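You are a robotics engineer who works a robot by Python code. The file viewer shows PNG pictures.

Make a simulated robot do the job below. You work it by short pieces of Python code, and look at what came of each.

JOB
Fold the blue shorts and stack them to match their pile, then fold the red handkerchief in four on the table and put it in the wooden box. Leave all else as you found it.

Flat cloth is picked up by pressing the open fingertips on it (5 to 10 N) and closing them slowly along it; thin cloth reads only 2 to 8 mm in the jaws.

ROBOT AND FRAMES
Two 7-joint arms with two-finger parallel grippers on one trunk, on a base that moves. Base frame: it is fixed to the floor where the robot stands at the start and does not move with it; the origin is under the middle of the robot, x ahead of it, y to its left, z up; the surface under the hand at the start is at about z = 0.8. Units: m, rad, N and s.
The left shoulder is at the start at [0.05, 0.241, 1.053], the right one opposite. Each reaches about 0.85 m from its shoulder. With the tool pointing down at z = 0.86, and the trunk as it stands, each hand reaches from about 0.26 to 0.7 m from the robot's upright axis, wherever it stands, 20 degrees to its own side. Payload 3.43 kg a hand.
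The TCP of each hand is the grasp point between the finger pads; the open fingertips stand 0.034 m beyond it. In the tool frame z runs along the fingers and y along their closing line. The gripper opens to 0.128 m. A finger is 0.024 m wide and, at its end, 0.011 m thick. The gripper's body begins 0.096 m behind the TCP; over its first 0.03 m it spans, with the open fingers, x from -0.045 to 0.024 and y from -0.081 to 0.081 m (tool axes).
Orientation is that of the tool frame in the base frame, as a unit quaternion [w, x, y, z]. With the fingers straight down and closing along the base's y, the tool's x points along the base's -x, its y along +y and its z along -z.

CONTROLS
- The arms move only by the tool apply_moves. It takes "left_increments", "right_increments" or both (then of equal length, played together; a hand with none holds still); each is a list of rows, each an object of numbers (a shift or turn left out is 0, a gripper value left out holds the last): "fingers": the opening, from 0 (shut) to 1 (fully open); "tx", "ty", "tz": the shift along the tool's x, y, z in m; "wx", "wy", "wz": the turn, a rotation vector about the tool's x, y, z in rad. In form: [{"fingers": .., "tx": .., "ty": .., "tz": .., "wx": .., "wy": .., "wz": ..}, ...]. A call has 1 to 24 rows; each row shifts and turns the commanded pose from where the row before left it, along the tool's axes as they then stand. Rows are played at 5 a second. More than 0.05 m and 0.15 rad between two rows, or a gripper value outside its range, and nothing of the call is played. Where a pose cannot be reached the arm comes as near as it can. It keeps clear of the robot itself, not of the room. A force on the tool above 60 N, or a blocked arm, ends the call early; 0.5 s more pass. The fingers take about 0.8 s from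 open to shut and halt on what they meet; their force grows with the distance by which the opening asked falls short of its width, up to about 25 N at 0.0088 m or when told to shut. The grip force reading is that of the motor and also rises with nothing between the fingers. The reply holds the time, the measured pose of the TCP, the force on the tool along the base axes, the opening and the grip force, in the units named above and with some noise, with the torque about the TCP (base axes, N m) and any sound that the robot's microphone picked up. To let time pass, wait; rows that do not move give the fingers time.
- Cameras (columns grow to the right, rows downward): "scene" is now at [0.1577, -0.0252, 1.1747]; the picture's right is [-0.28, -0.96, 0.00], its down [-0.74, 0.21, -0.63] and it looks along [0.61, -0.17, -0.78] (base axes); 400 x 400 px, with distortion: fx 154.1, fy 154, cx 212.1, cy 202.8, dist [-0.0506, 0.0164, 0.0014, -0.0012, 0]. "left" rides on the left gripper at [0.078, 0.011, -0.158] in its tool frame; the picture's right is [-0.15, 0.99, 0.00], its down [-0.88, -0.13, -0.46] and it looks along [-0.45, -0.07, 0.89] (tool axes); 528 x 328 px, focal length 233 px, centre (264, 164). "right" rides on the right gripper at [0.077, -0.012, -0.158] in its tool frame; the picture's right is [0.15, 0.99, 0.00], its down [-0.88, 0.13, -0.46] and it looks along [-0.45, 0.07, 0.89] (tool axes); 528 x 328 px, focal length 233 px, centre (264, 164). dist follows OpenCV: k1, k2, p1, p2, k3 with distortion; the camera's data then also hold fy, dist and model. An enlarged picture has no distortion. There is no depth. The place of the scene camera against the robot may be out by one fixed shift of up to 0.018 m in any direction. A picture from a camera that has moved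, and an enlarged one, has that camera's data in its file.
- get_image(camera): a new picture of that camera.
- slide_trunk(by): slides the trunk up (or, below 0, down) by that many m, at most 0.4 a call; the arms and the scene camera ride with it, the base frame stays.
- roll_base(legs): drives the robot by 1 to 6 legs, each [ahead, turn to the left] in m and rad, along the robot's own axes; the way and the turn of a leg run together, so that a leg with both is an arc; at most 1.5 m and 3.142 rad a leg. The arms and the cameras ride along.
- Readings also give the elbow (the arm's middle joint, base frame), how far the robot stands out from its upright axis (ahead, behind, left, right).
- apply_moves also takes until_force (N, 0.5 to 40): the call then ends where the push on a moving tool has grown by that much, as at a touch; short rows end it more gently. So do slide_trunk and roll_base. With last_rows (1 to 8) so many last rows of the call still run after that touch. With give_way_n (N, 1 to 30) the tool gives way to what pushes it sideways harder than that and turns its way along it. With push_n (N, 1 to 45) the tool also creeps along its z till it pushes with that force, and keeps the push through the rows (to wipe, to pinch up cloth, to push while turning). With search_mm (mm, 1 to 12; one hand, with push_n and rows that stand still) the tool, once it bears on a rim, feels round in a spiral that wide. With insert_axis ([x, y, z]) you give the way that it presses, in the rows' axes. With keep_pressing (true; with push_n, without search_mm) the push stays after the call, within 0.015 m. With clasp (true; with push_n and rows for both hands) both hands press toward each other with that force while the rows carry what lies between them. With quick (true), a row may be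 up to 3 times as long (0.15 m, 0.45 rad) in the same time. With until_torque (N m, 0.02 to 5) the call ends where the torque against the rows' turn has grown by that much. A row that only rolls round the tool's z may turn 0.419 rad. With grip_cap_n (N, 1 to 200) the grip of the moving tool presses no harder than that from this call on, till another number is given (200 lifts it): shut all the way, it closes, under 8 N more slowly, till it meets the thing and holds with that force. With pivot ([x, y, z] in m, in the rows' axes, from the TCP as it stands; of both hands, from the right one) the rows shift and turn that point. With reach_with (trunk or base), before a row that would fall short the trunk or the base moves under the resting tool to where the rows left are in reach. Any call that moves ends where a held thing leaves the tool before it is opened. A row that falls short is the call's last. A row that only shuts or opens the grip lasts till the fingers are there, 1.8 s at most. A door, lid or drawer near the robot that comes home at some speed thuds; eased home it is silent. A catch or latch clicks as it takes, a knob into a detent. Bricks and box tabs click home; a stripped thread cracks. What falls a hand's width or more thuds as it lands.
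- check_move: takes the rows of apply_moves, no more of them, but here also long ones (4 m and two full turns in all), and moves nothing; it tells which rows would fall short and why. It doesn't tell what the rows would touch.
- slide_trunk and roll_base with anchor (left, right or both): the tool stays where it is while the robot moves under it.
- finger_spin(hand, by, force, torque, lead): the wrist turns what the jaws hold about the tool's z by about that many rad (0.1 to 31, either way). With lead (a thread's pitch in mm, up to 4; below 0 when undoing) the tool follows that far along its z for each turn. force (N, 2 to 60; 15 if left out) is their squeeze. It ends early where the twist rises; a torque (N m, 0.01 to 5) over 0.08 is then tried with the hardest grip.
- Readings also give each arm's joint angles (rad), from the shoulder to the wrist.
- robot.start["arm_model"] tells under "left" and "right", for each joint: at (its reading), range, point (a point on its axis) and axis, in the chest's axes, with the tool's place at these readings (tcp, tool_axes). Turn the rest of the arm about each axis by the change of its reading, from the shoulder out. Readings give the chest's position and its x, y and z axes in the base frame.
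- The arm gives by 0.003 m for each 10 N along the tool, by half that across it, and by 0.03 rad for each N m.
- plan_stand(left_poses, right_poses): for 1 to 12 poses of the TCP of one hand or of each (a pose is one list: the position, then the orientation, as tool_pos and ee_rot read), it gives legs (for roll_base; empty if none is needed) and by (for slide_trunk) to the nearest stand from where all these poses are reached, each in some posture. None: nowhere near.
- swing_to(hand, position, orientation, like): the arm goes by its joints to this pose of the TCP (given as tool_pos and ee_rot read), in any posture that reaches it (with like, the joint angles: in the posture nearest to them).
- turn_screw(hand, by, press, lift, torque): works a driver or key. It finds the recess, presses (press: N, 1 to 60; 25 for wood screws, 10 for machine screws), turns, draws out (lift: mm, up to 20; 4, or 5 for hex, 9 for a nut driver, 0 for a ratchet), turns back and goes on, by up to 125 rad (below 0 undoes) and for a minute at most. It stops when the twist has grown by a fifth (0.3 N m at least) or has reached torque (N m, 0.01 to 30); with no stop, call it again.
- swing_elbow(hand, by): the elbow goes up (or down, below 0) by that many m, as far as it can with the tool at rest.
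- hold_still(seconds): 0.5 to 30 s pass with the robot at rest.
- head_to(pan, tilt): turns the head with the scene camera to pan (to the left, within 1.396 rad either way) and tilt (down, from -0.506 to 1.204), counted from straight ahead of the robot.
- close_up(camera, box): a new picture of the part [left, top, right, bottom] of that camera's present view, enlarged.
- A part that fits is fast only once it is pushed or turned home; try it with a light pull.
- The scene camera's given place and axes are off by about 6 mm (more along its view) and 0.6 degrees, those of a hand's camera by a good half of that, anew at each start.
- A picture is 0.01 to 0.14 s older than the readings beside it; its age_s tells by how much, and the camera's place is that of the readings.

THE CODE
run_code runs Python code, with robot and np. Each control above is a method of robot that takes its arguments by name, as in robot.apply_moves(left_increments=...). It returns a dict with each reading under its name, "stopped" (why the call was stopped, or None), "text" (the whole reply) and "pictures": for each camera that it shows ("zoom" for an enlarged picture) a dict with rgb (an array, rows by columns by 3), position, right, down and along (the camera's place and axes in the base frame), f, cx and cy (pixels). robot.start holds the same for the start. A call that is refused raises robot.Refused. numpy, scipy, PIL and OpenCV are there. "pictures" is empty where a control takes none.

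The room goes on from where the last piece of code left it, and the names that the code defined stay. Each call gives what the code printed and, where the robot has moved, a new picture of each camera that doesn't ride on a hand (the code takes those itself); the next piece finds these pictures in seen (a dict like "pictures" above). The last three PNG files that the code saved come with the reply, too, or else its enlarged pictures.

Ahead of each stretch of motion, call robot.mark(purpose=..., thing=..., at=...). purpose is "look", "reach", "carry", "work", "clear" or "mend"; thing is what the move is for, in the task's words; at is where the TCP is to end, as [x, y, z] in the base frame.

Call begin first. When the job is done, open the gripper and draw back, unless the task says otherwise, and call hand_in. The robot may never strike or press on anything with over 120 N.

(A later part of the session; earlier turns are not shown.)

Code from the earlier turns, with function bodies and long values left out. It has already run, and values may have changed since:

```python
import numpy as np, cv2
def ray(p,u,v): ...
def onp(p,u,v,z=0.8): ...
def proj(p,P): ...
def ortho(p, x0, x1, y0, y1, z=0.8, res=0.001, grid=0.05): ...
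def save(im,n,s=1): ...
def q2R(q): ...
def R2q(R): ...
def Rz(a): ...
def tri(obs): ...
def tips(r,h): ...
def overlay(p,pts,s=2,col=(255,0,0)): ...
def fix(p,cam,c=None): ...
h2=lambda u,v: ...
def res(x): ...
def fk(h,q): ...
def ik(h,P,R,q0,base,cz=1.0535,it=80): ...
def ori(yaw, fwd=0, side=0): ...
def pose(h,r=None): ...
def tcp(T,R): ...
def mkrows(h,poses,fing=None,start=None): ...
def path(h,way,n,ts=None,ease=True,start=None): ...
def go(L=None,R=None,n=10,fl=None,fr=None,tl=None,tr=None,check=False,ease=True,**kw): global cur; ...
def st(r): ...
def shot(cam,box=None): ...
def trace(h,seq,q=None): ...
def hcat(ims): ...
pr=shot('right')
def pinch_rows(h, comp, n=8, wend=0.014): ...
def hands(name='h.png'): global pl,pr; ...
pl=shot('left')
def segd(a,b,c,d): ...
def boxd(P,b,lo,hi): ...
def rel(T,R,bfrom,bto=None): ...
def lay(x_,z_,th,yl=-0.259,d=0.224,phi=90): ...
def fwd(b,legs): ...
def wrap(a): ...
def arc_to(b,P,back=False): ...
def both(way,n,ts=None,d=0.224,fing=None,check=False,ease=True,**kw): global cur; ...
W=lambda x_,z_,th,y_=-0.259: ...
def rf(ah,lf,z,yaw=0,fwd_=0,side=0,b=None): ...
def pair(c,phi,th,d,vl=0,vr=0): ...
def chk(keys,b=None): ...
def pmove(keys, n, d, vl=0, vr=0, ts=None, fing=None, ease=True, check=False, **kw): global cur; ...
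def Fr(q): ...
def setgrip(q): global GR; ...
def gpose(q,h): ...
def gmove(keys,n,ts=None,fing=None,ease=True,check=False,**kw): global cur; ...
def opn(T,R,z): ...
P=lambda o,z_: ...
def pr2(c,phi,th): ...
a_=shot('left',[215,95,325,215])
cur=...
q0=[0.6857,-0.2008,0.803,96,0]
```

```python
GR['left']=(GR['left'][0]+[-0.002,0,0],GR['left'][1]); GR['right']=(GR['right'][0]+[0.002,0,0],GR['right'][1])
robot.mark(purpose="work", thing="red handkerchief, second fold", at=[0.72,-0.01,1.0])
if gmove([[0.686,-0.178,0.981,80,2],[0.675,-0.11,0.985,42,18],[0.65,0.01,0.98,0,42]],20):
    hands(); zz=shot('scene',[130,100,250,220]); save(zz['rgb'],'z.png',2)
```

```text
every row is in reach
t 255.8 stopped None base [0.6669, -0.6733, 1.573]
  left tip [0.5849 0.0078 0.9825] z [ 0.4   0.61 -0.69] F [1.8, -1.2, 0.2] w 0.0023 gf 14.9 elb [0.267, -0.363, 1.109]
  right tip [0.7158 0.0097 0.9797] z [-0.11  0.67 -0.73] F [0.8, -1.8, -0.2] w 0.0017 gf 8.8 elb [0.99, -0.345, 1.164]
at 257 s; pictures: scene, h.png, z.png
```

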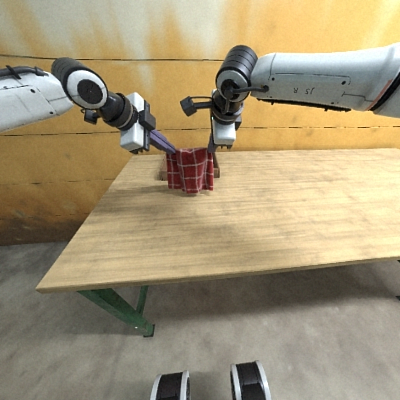

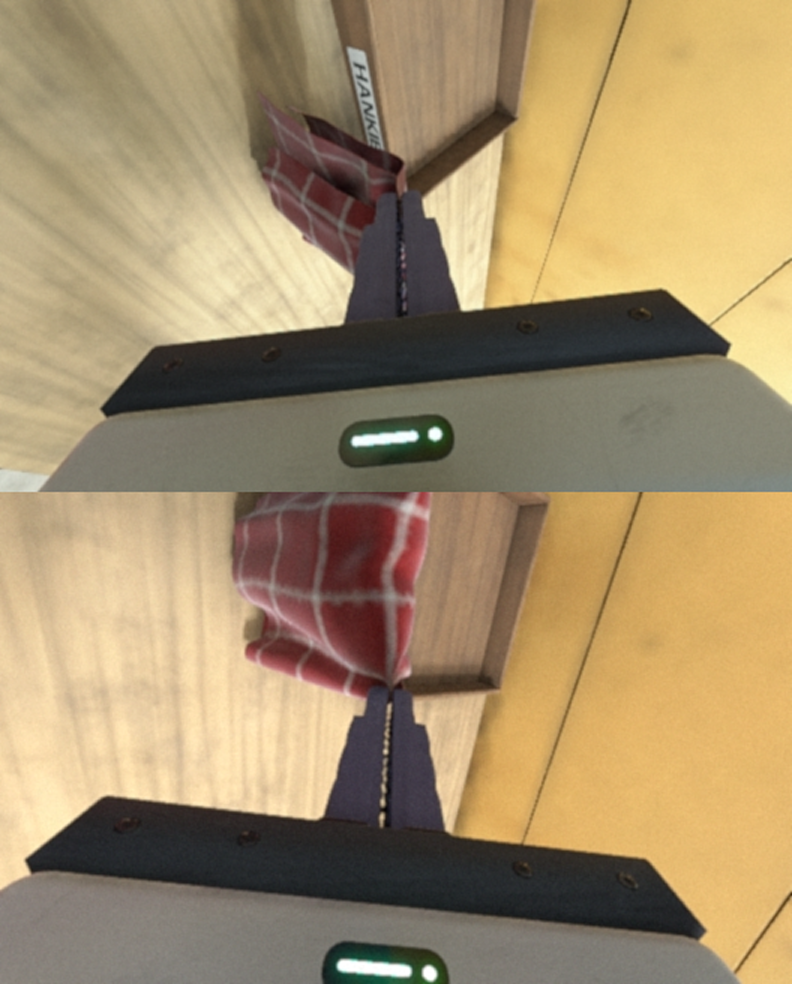

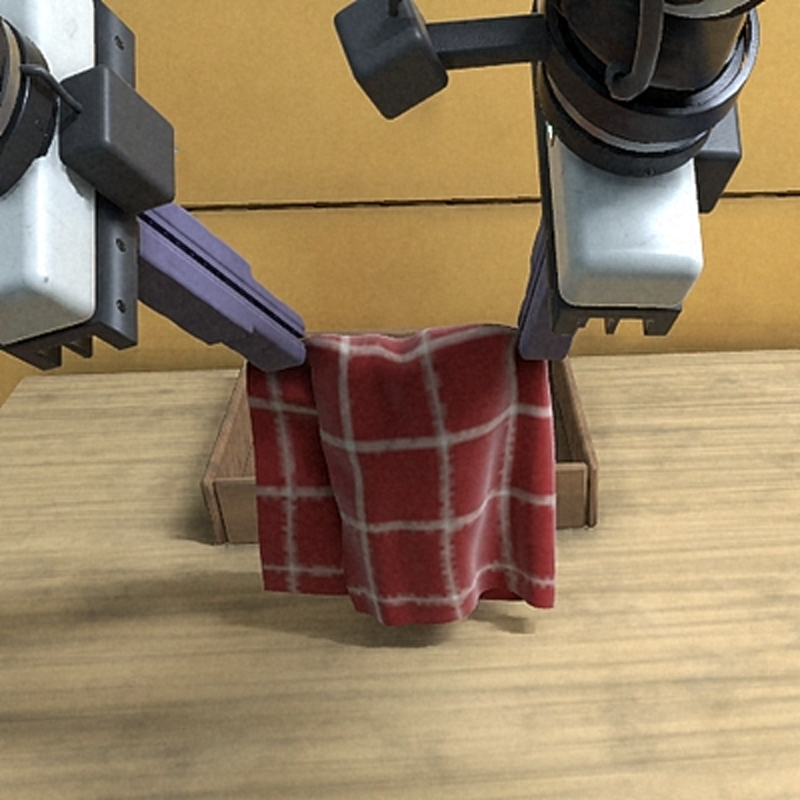

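```python
robot.mark(purpose="work", thing="red handkerchief, second fold", at=[0.735,-0.235,0.845])
if gmove([[0.65,0.009,0.979,0,42],[0.65,-0.012,0.944,0,42],[0.653,-0.10,0.925,0,42],[0.662,-0.172,0.862,0,42],[0.672,-0.21,0.819,0,41]],20):
    hands(); zz=shot('scene',[140,170,260,290]); save(zz['rgb'],'z.png',2)
```

```text
every row is in reach
t 261.1 stopped None base [0.6669, -0.6733, 1.573]
  left tip [ 0.6057 -0.2123  0.8218] z [ 0.39  0.6  -0.69] F [1.9, 0.8, 0.1] w 0.0023 gf 14.9 elb [0.202, -0.408, 1.039]
  right tip [ 0.738  -0.2101  0.8185] z [-0.1   0.65 -0.75] F [0.9, 0.2, 0.2] w 0.0017 gf 9.4 elb [1.046, -0.353, 1.121]
at 261 s; pictures: scene, h.png, z.png
```

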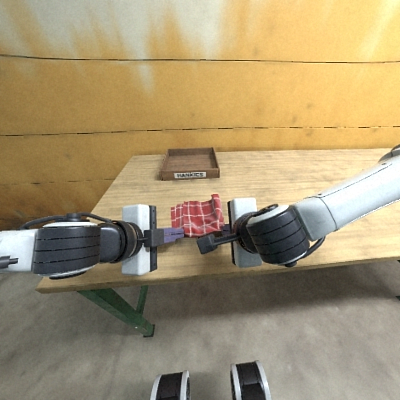

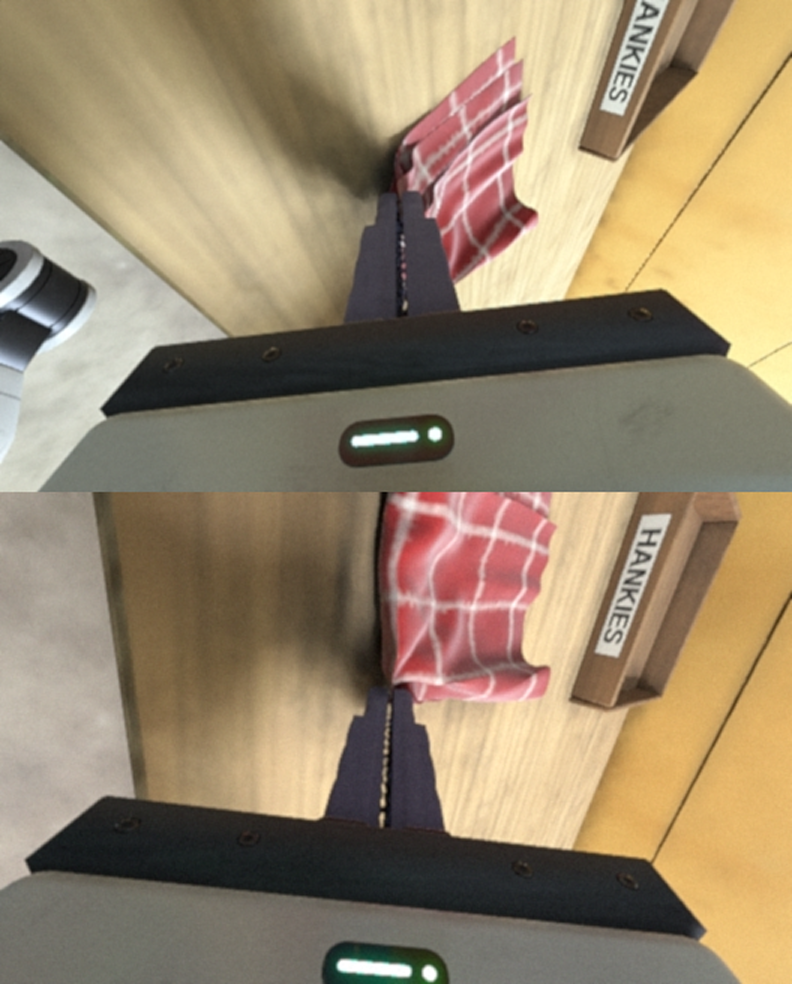

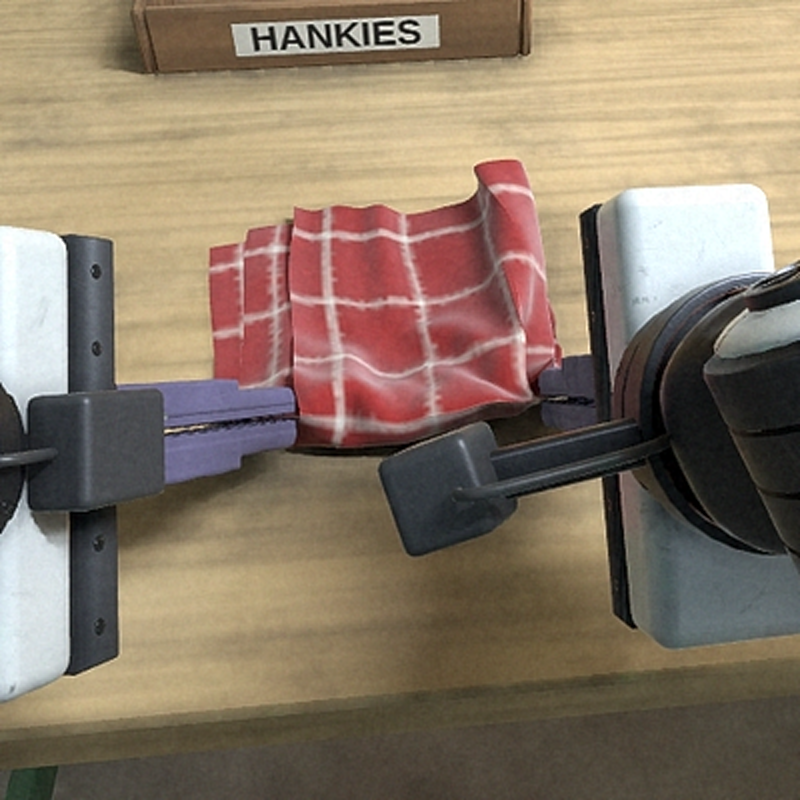

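```python
robot.mark(purpose="clear", thing="red handkerchief", at=[0.78,-0.26,0.92])
if gmove([[0.672,-0.21,0.819,0,41],[0.672,-0.211,0.819,0,41],[0.672,-0.215,0.819,0,39],[0.672,-0.248,0.826,0,28]],6,ts=[0,.22,.46,1],fing=[0.12,0.14]+[0.15]*4,ease=False):
    go([((0.585,-0.24,0.885),ori(0,12,6))],[((0.77,-0.24,0.885),ori(0,-6,6))],n=6,fl=0.3,fr=0.3)
    hands(); zz=shot('scene',[140,170,260,290]); save(zz['rgb'],'z.png',2)
    save(hcat([ortho(p_,0.52,0.82,-0.28,0.02,z=0.804,res=0.0006) for p_ in (zz,pl,pr)]),'o.png')
```

```text
every row is in reach
t 262.8 stopped None base [0.6669, -0.6733, 1.573]
  left tip [ 0.6065 -0.2503  0.83  ] z [ 0.4   0.42 -0.81] F [1.5, 0.5, 0.5] w 0.0191 gf 0.1 elb [0.202, -0.408, 1.062]
  right tip [ 0.7371 -0.2482  0.827 ] z [-0.11  0.47 -0.87] F [0.1, 0.4, -0.4] w 0.0188 gf 0.0 elb [1.057, -0.365, 1.14]
t 264.4 stopped None base [0.6669, -0.6734, 1.573]
  left tip [ 0.5856 -0.2397  0.8854] z [ 0.2   0.1  -0.97] F [2.7, 0.9, -0.6] w 0.038 gf 0.1 elb [0.251, -0.374, 1.116]
  right tip [ 0.7707 -0.2398  0.8842] z [-0.11  0.11 -0.99] F [-0.7, 0.5, -0.3] w 0.0389 gf 0.0 elb [1.078, -0.382, 1.15]
at 264 s; pictures: scene, h.png, z.png, o.png
```

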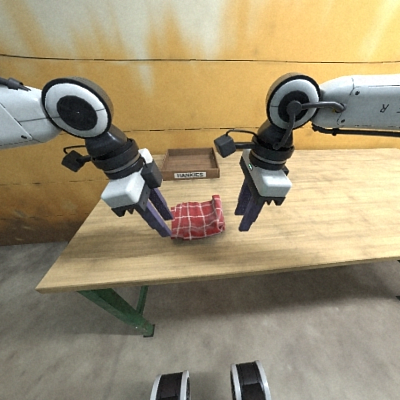

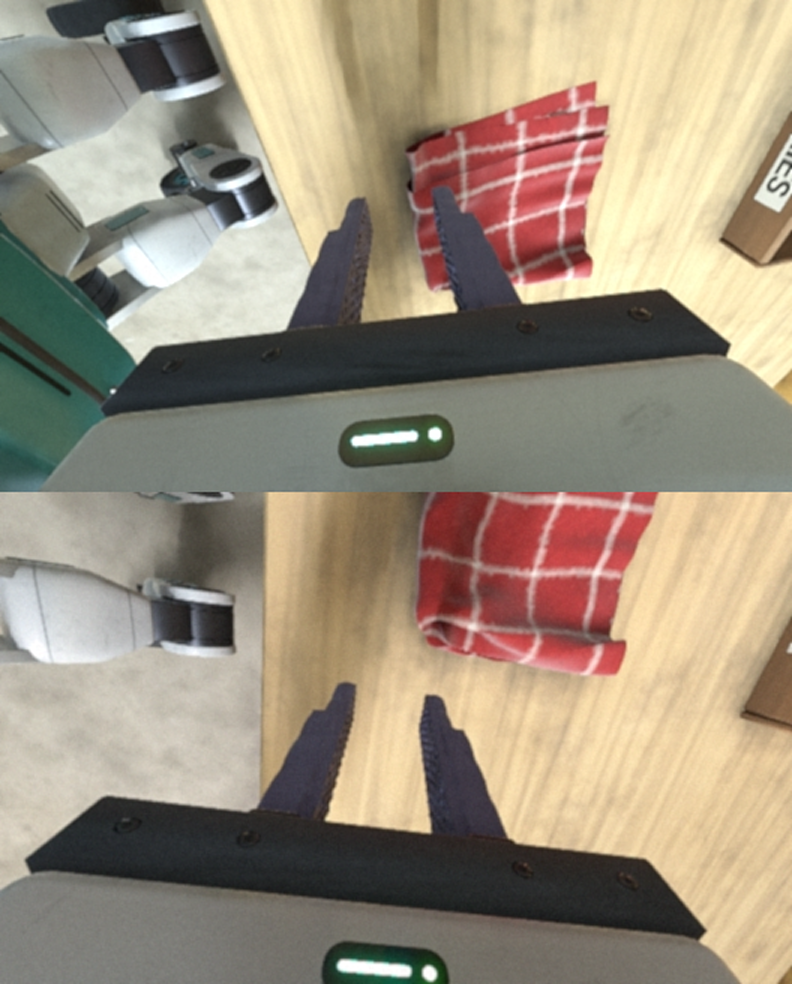

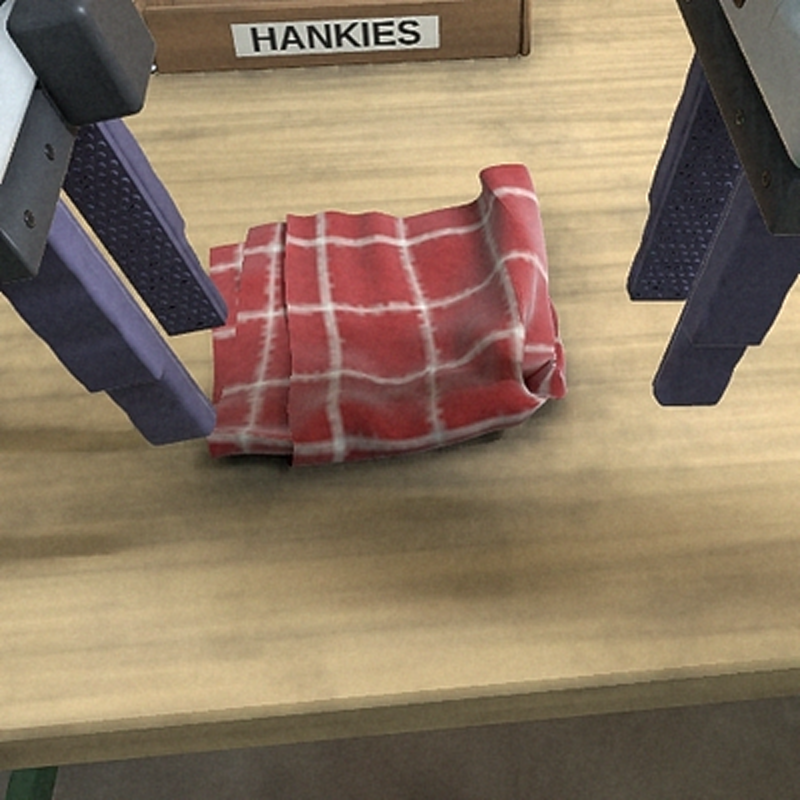

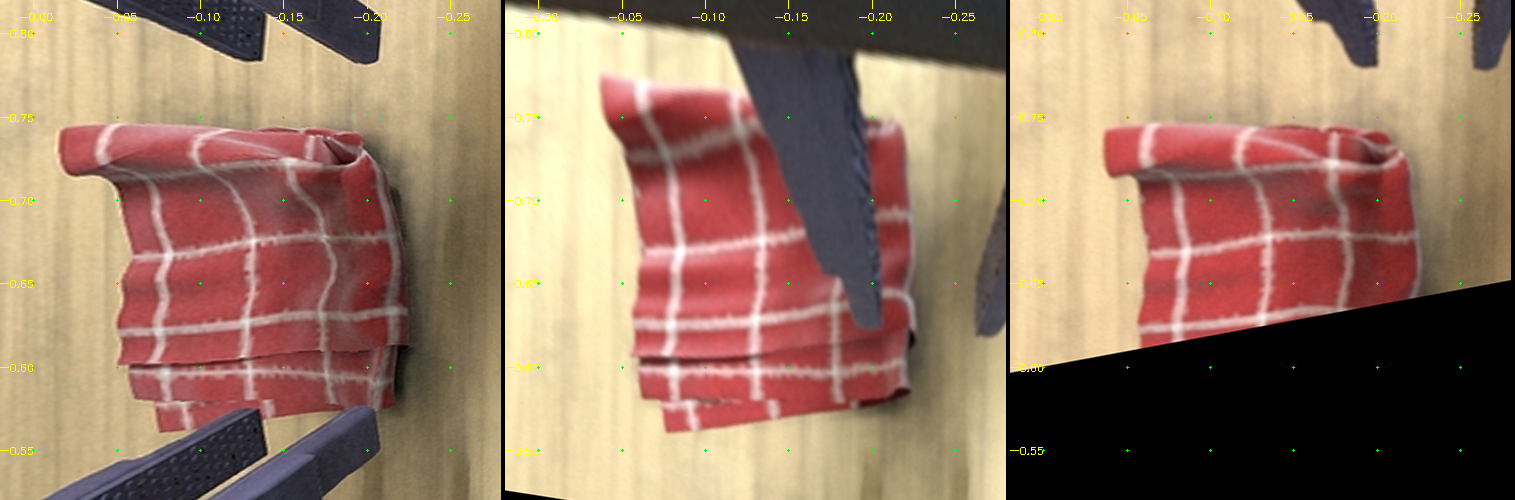

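```python
robot.mark(purpose="reach", thing="red handkerchief, folded edge", at=[0.732,-0.208,0.838])
Lw=[((0.61,-0.219,0.845),ori(2,16)),((0.617,-0.216,0.811),ori(2,16))]; Rw=[((0.732,-0.211,0.852),ori(5,-16)),((0.725,-0.208,0.812),ori(5,-16))]
go(Lw,Rw,n=8,fl=0.033/0.128,fr=0.037/0.128,check=True)
go(Lw,Rw,n=8,fl=0.033/0.128,fr=0.037/0.128)
cur=robot.apply_moves(left_increments=[{}]*4,right_increments=[{}]*4,push_n=6); st(cur)
hands(); zz=shot('scene',[140,170,260,290]); save(zz['rgb'],'z.png',2)
```

```text
every row is in reach
t 266.4 stopped None base [0.6669, -0.6734, 1.573]
  left tip [ 0.6166 -0.2154  0.8108] z [ 0.28  0.01 -0.96] F [0.5, 0.4, 0.4] w 0.0322 gf 0.0 elb [0.273, -0.354, 1.072]
  right tip [ 0.7247 -0.2079  0.8115] z [-0.27 -0.03 -0.96] F [0.2, 0.0, 0.2] w 0.0389 gf 0.1 elb [1.055, -0.353, 1.097]
t 267.6 stopped None base [0.6669, -0.6734, 1.573]
  left tip [ 0.6185 -0.2155  0.8058] z [ 0.28  0.02 -0.96] F [-1.3, 0.2, 5.2] w 0.0322 gf 0.1 elb [0.274, -0.353, 1.069]
  right tip [ 0.7223 -0.208   0.8055] z [-0.27 -0.02 -0.96] F [1.5, -0.1, 6.2] w 0.0386 gf 0.1 elb [1.054, -0.352, 1.094]
at 268 s; pictures: scene, h.png, z.png
```

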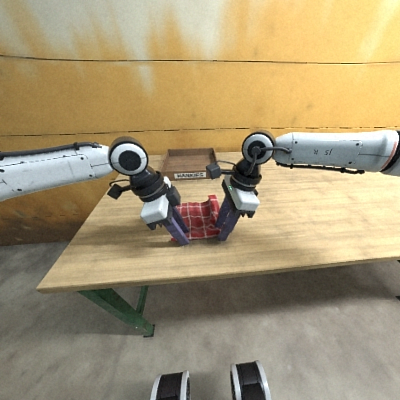

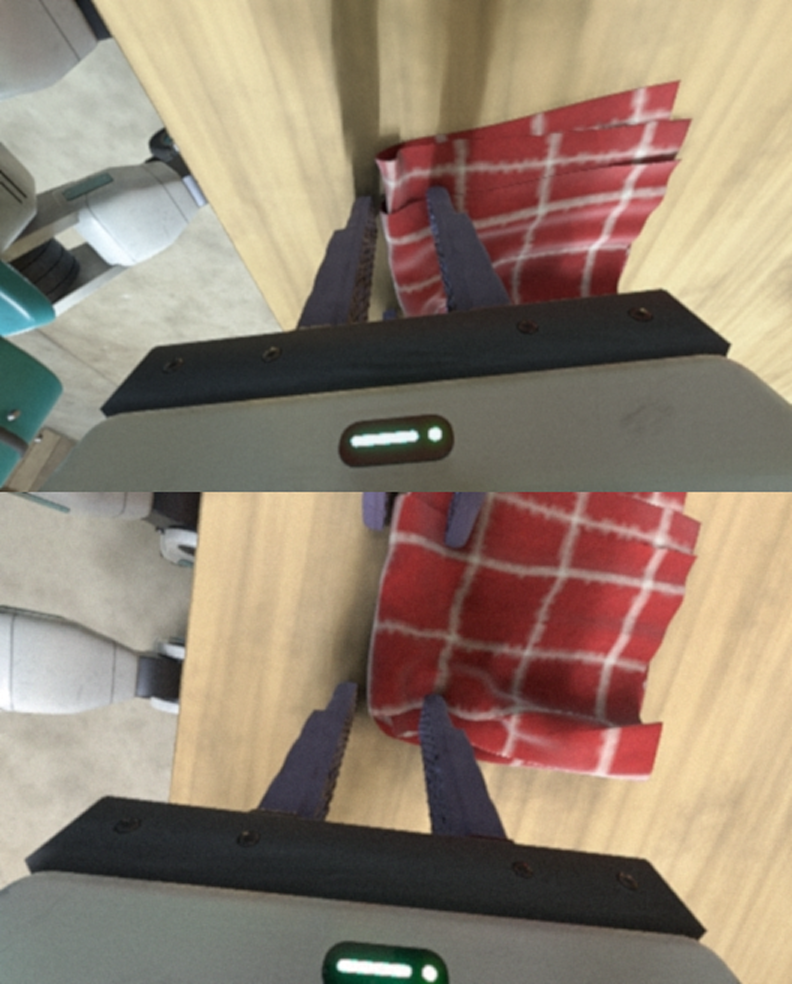

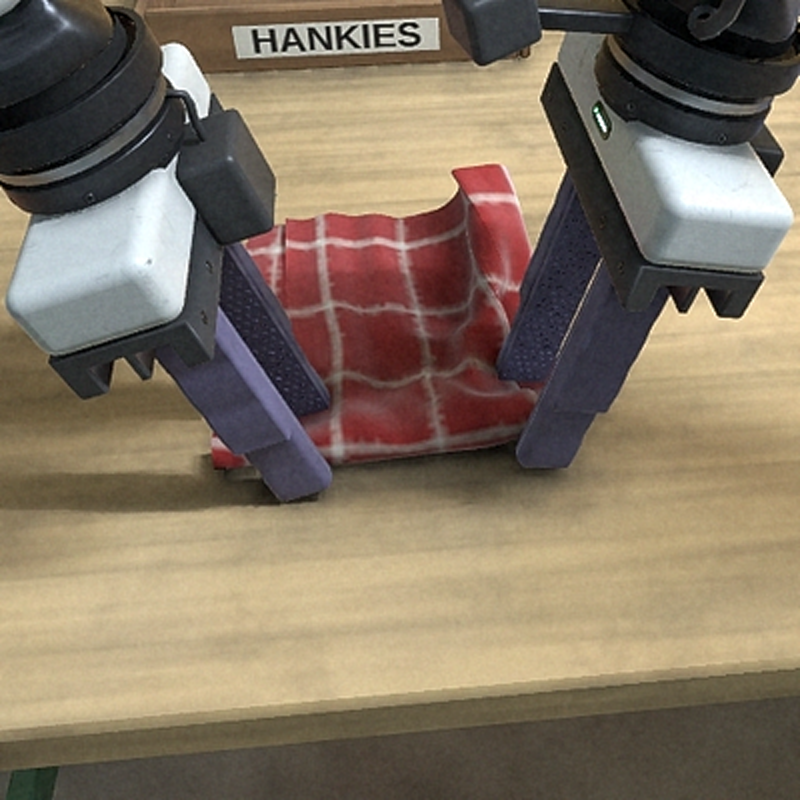

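```python
cur=robot.apply_moves(left_increments=pinch_rows('left',1,n=5,wend=0.016)[:-1],right_increments=pinch_rows('right',1,n=5,wend=0.016)[:-1],push_n=6); st(cur)
ez=[dict(tz=-0.0025,fingers=0),dict(fingers=0),dict(fingers=0)]
cur=robot.apply_moves(left_increments=ez,right_increments=ez); st(cur)
hands()
```

```text
t 269.3 stopped None base [0.6669, -0.6734, 1.573]
  left tip [ 0.6199 -0.2032  0.806 ] z [ 0.28  0.02 -0.96] F [0.6, -2.2, 7.3] w 0.0075 gf 4.8 elb [0.28, -0.35, 1.068]
  right tip [ 0.7194 -0.1931  0.8059] z [-0.27 -0.03 -0.96] F [-0.3, -1.1, 5.3] w 0.0043 gf 15.1 elb [1.045, -0.347, 1.091]
t 270.2 stopped None base [0.6669, -0.6733, 1.573]
  left tip [ 0.6195 -0.2028  0.8062] z [ 0.28  0.02 -0.96] F [1.7, -1.3, 3.9] w 0.007 gf 3.7 elb [0.28, -0.35, 1.068]
  right tip [ 0.7207 -0.1923  0.8061] z [-0.28 -0.02 -0.96] F [-1.8, -0.4, 1.5] w 0.0032 gf 24.8 elb [1.047, -0.348, 1.091]
at 270 s; pictures: scene, h.png
```

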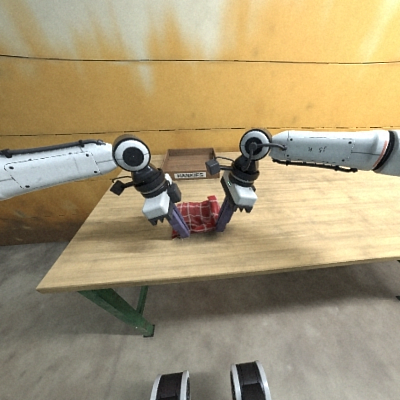

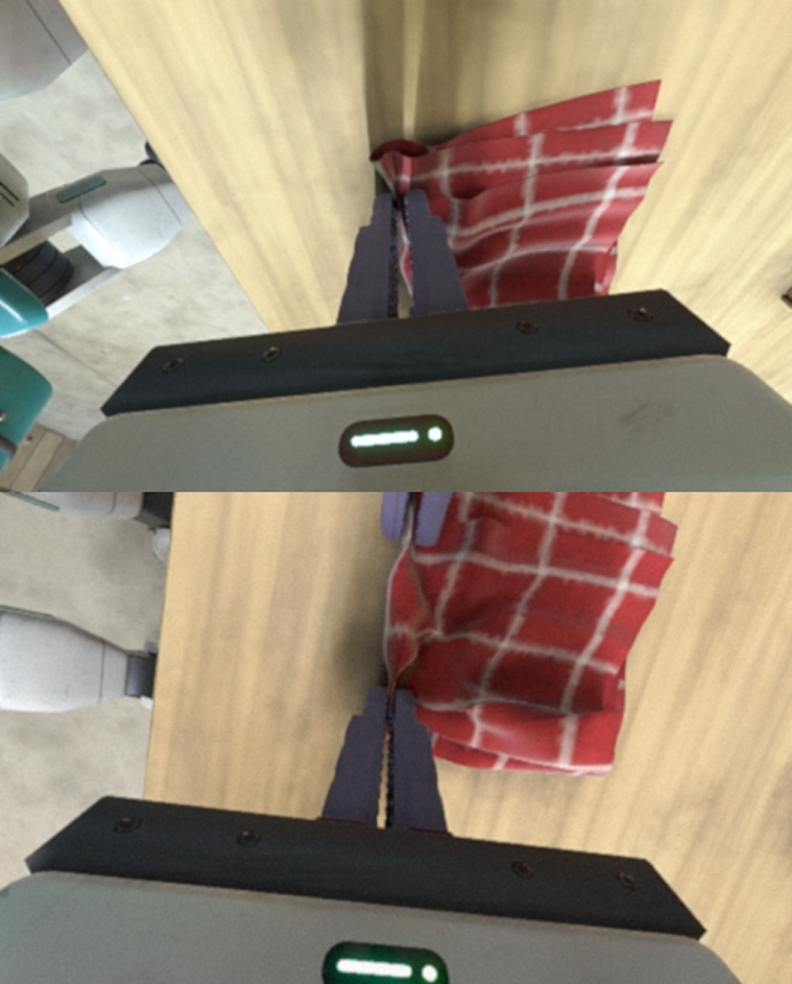

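```python
TL,RL=pose('left'); TR,RR=pose('right'); c=(TL+TR)/2; ph=np.degrees(np.arctan2(*(TR-TL)[[1,0]])); print(c,ph)
q0=[c[0],c[1],c[2],ph,0]; setgrip(q0)
robot.mark(purpose="carry", thing="red handkerchief to the wooden box", at=[0.70,0.0,1.03])
if gmove([q0,[c[0],c[1],c[2]+0.005,ph,0],[c[0],c[1]+0.02,0.88,ph,8],[0.66,-0.12,0.975,3,28],[0.645,-0.02,1.02,0,45]],20,ts=[0,.24,.48,.74,1],fing=[0]*20):
    hands(); zz=shot('scene',[130,85,250,205]); save(zz['rgb'],'z.png',2)
```

```text
[ 0.6701 -0.1975  0.8062] 5.897227915496451
every row is in reach
t 274.7 stopped None base [0.6669, -0.6733, 1.573]
  left tip [ 0.5926 -0.0184  1.0178] z [ 0.27  0.67 -0.69] F [1.1, -0.2, 0.5] w 0.0032 gf 24.3 elb [0.277, -0.364, 1.136]
  right tip [ 0.6957 -0.0195  1.0183] z [-0.28  0.68 -0.68] F [0.4, -1.1, -0.5] w 0.0032 gf 25.1 elb [1.025, -0.359, 1.168]
at 276 s; pictures: scene, h.png, z.png
```

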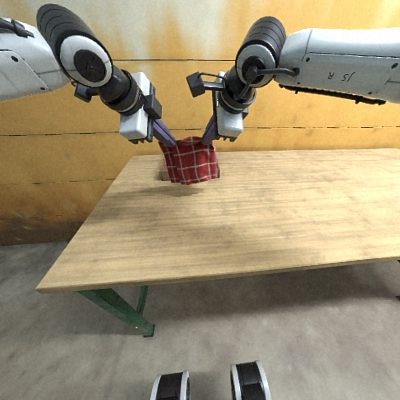

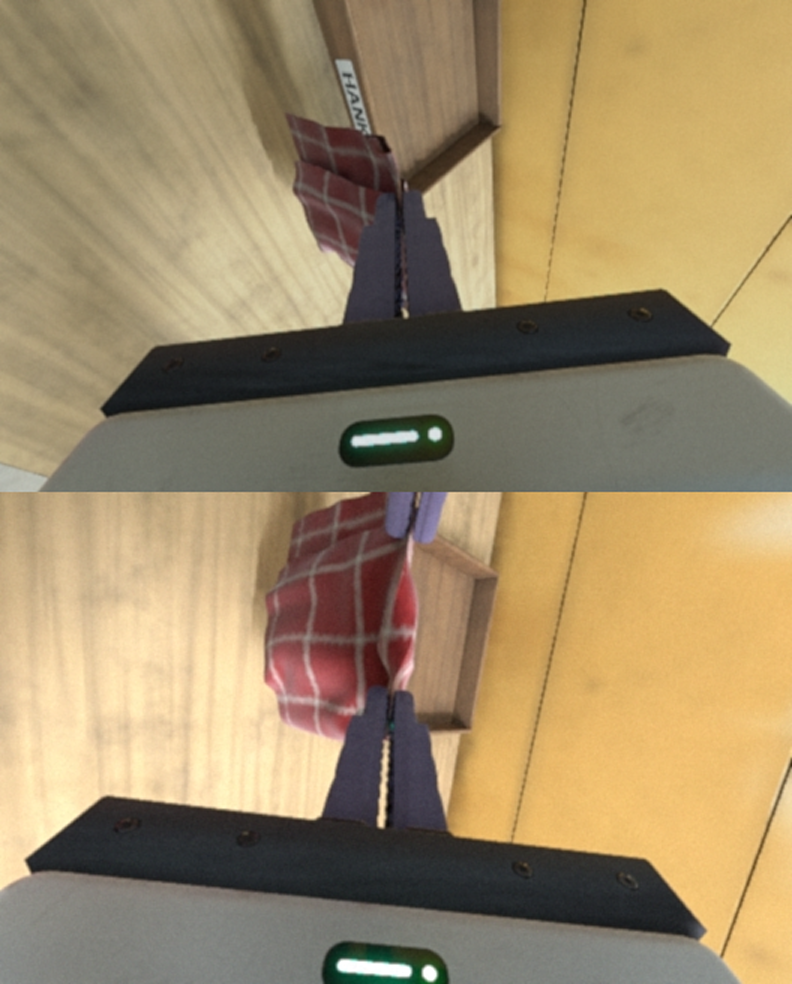

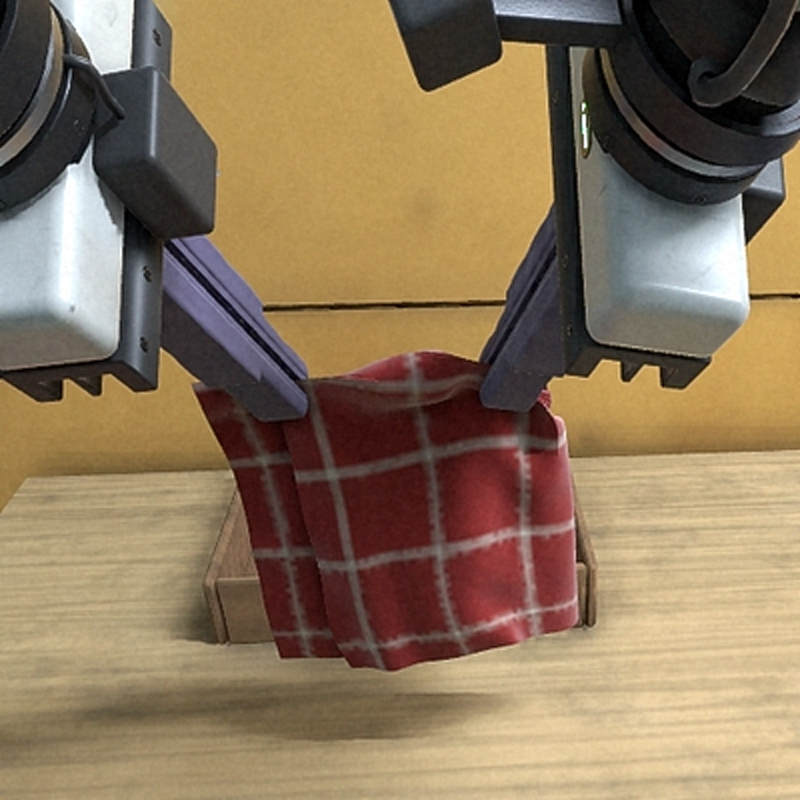

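```python
a_=shot('left',[170,60,290,190]); b_=shot('right',[160,0,300,170]); c_=shot('scene',[150,128,230,195])
save(a_['rgb'],'a.png',2); save(b_['rgb'],'b.png',2); save((255*(c_['rgb']/255.)**0.7).astype(np.uint8),'c.png',2)
print(tri([(zz,280/2,658/2),(pl,287/1.5,114/1.5)]),tri([(zz,352/2,668/2),(pl,293/1.5,185/1.5)]),tri([(zz,352/2,668/2),(pr,266/1.5,(596-492)/1.5)]))
```

```text
(array([0.5648, 0.0126, 0.8562]), [array([ 4., -4.]), array([-4.9, -2.9])]) (array([ 0.6124, -0.0195,  0.8709]), [array([ 5.6, -6.7]), array([-7. , -3.3])]) (array([ 0.6171, -0.0204,  0.8618]), [array([10.7,  0.2]), array([  0.7, -10.1])])
at 277 s; pictures: a.png, b.png, c.png
```

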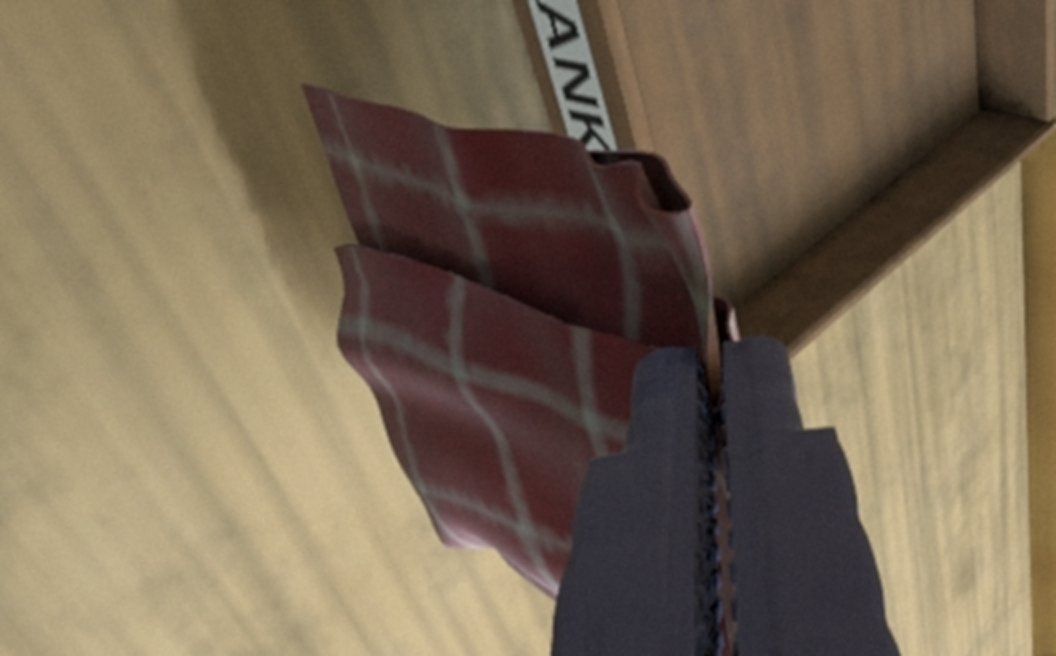

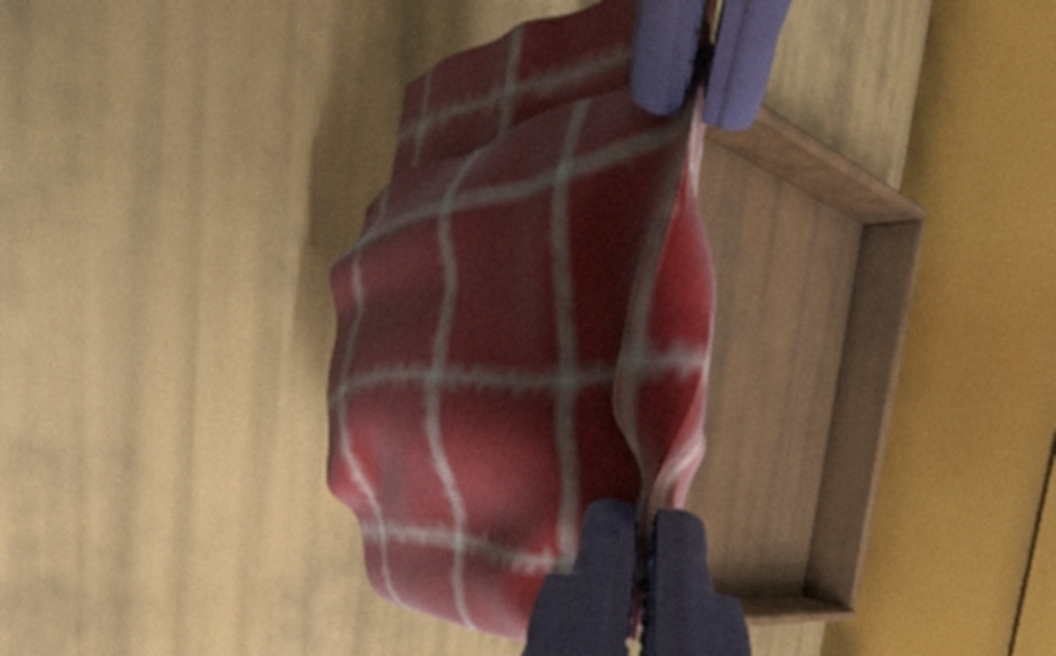

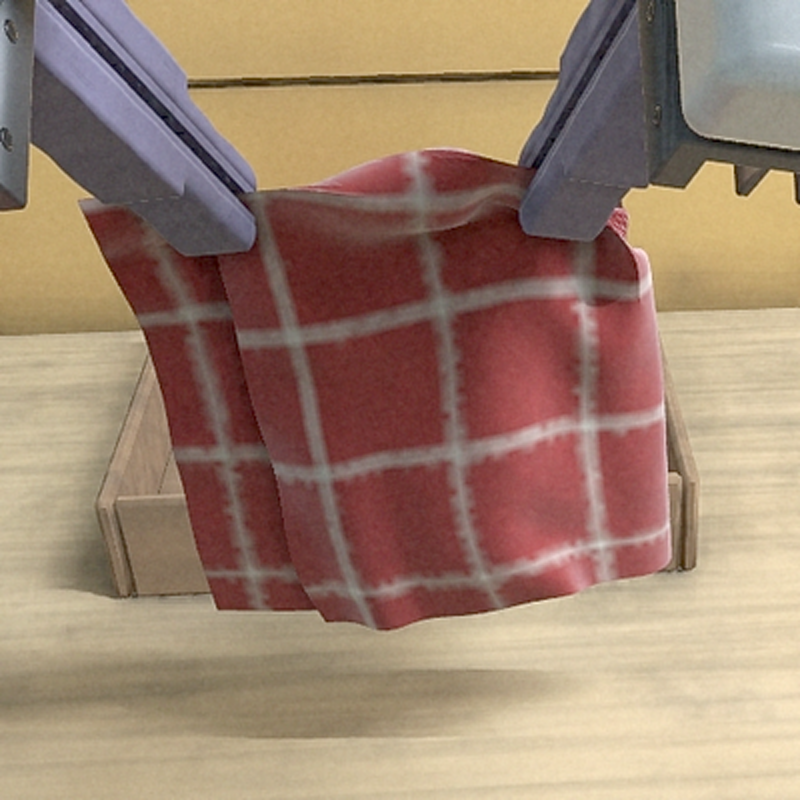

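```python
robot.mark(purpose="mend", thing="red handkerchief, layers stepped by 4 cm", at=[0.73,-0.10,0.85])
if gmove([[0.645,-0.02,1.018,0,45],[0.66,-0.20,1.0,0,18],[0.67,-0.295,0.972,0,3],[0.675,-0.275,0.943,0,0],[0.675,-0.205,0.925,0,0],[0.675,-0.14,0.868,0,-3],[0.675,-0.10,0.816,0,-5]],24):
    gmove([[0.675,-0.10,0.816,0,-5],[0.675,-0.098,0.816,0,-5],[0.675,-0.085,0.818,0,-5],[0.675,-0.088,0.86,0,-3]],7,ts=[0,.3,.6,1],fing=[0.2]+[0.27]*6,ease=False)
    hands(); zz=shot('scene',[140,170,260,290]); save(zz['rgb'],'z.png',2)
    save(ortho(zz,0.52,0.82,-0.32,-0.02,z=0.803,res=0.0005),'o.png')
```

```text
every row is in reach
t 282.6 stopped None base [0.6669, -0.6733, 1.573]
  left tip [ 0.6249 -0.1006  0.8162] z [ 0.29 -0.1  -0.95] F [1.2, 0.2, 0.2] w 0.0032 gf 25.0 elb [0.373, -0.318, 1.062]
  right tip [ 0.7249 -0.0985  0.8165] z [-0.28 -0.07 -0.96] F [1.0, 1.2, 3.0] w 0.0032 gf 25.0 elb [0.978, -0.321, 1.078]
every row is in reach
t 284.4 stopped None base [0.6669, -0.6734, 1.573]
  left tip [ 0.624  -0.0878  0.8601] z [ 0.28 -0.06 -0.96] F [1.7, -0.3, -0.4] w 0.0342 gf 0.1 elb [0.381, -0.319, 1.087]
  right tip [ 0.7259 -0.0879  0.8591] z [-0.28 -0.05 -0.96] F [0.5, 0.6, -1.5] w 0.0342 gf 0.0 elb [0.971, -0.322, 1.1]
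at 284 s; pictures: scene, h.png, z.png, o.png
```

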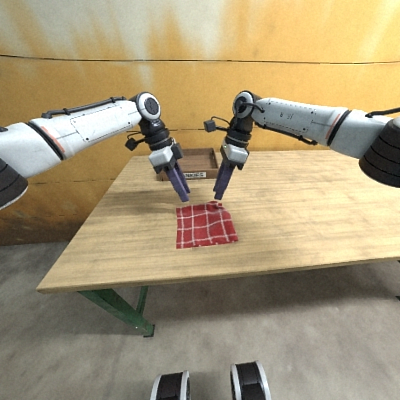

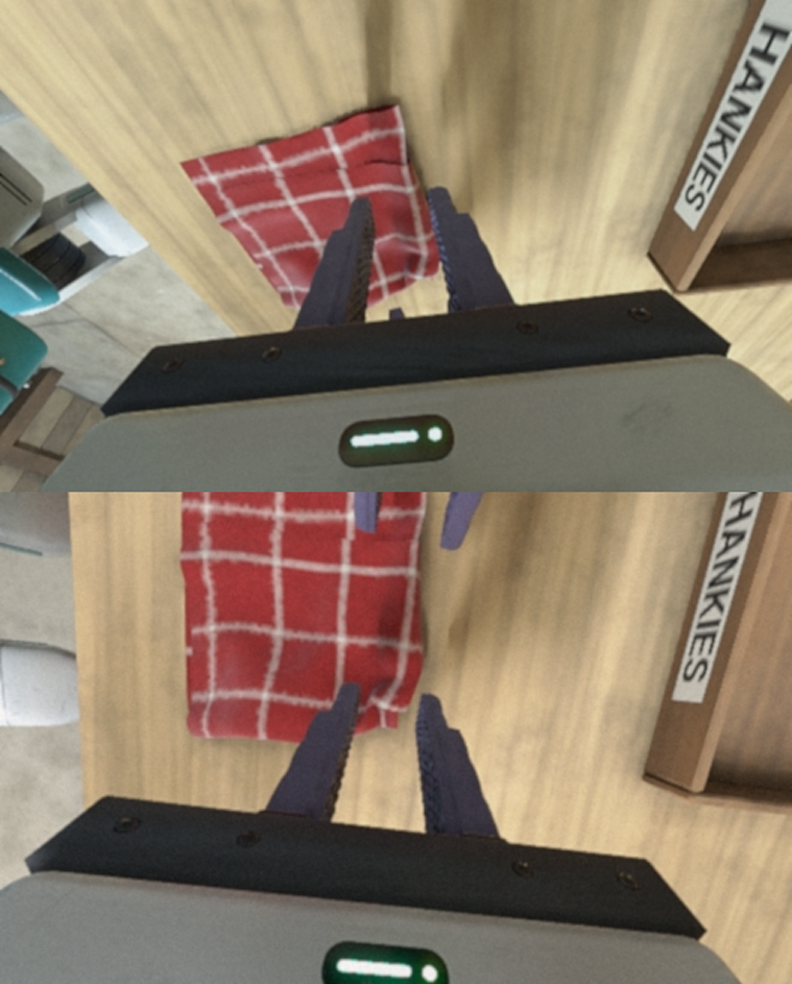

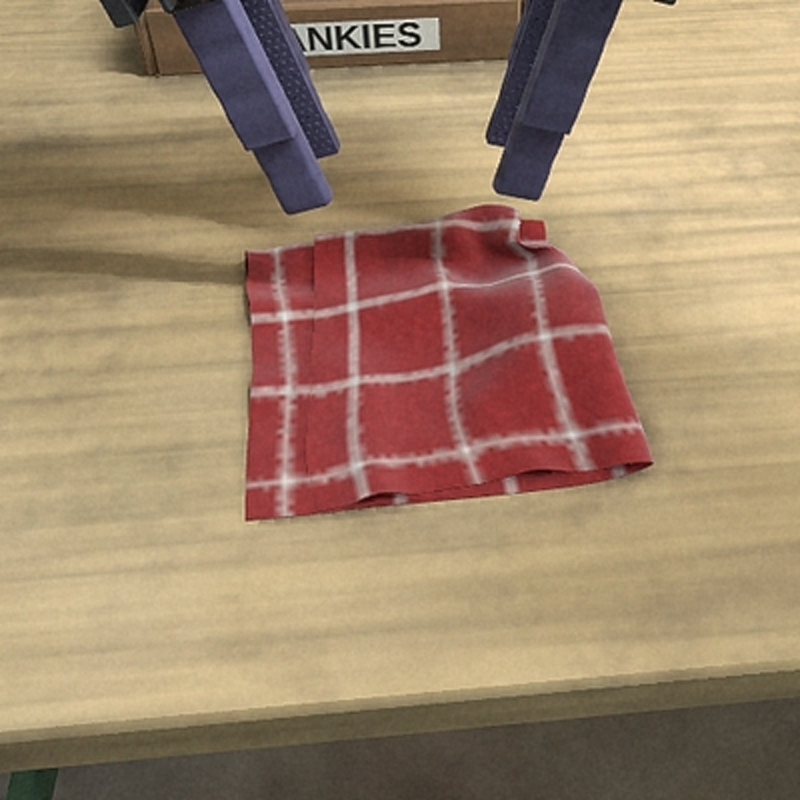

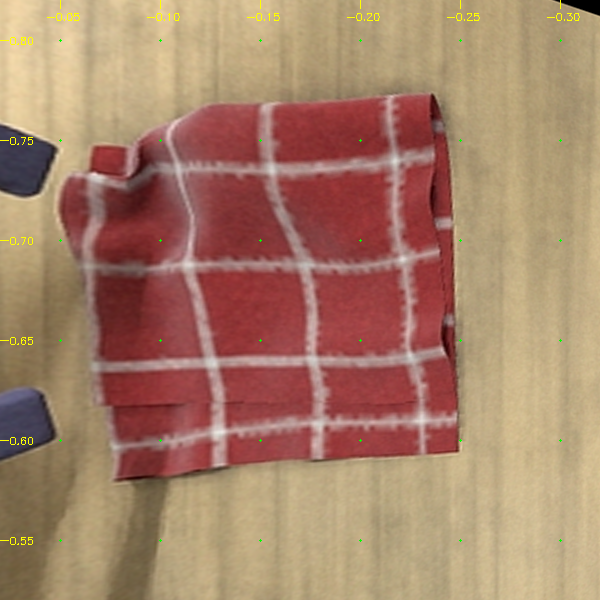

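```python
robot.mark(purpose="mend", thing="red handkerchief, top corner", at=[0.643,-0.22,0.838])
Lw=[((0.54,-0.17,0.875),ori(2,12)),((0.50,-0.222,0.865),ori(3,8))]
Rw=[((0.665,-0.18,0.862),ori(3,-12)),((0.641,-0.218,0.832),ori(3,-8)),((0.64,-0.219,0.809),ori(3,-8))]
go(Lw,Rw,n=11,check=True)
go(Lw,Rw,n=11)
cur=robot.apply_moves(right_increments=[{}]*4,push_n=5); st(cur)
cur=robot.apply_moves(right_increments=pinch_rows('right',0.3,n=5,wend=0.016)[:-1],push_n=5); st(cur)
cur=robot.apply_moves(right_increments=ez); st(cur)
TR,RR=pose('right')
go(None,[(TR+[0.012,0,0.04],RR)],n=4,fr=[0]*4)
hands(); zz=shot('scene',[140,170,260,290]); save(zz['rgb'],'z.png',2)
```

```text
every row is in reach
t 287.0 stopped None base [0.6668, -0.6733, 1.573]
  left tip [ 0.4995 -0.2214  0.8641] z [ 0.14  0.01 -0.99] F [0.6, 0.9, 0.0] w 0.0342 gf 0.1 elb [0.217, -0.398, 1.101]
  right tip [ 0.6401 -0.2191  0.8081] z [-0.14 -0.01 -0.99] F [0.1, 0.4, -0.3] w 0.0342 gf 0.0 elb [0.957, -0.322, 1.113]
t 288.1 stopped None base [0.6669, -0.6733, 1.573]
  left tip [ 0.5002 -0.2215  0.8646] z [ 0.14  0.01 -0.99] F [0.8, 1.0, 0.2] w 0.0342 gf 0.2 elb [0.218, -0.397, 1.101]
  right tip [ 0.6395 -0.2189  0.8039] z [-0.14 -0.01 -0.99] F [1.3, 1.3, 7.1] w 0.0342 gf 0.1 elb [0.956, -0.321, 1.111]
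t 290.9 stopped None base [0.6669, -0.6733, 1.573]
  left tip [ 0.5    -0.2215  0.8648] z [ 0.14  0.01 -0.99] F [0.7, 1.0, 0.2] w 0.0342 gf 0.1 elb [0.218, -0.397, 1.101]
  right tip [ 0.6384 -0.2143  0.8042] z [-0.14 -0.01 -0.99] F [-0.5, 0.3, 4.5] w 0.002 gf 24.5 elb [0.953, -0.321, 1.11]
t 291.6 stopped None base [0.6669, -0.6733, 1.573]
  left tip [ 0.4999 -0.2213  0.8647] z [ 0.14  0.01 -0.99] F [0.5, 0.9, 0.2] w 0.0342 gf 0.0 elb [0.218, -0.397, 1.101]
  right tip [ 0.639  -0.2149  0.8045] z [-0.14 -0.01 -0.99] F [-0.2, 0.2, 2.3] w 0.002 gf 24.9 elb [0.954, -0.321, 1.1101]
t 292.9 stopped None base [0.6669, -0.6733, 1.573]
  left tip [ 0.4999 -0.2212  0.8646] z [ 0.14  0.01 -0.99] F [0.5, 1.0, 0.3] w 0.0342 gf 0.0 elb [0.218, -0.397, 1.101]
  right tip [ 0.6508 -0.2156  0.8435] z [-0.14 -0.01 -0.99] F [-0.6, -0.3, -2.4] w 0.002 gf 25.0 elb [0.966, -0.327, 1.128]
at 293 s; pictures: scene, h.png, z.png
```

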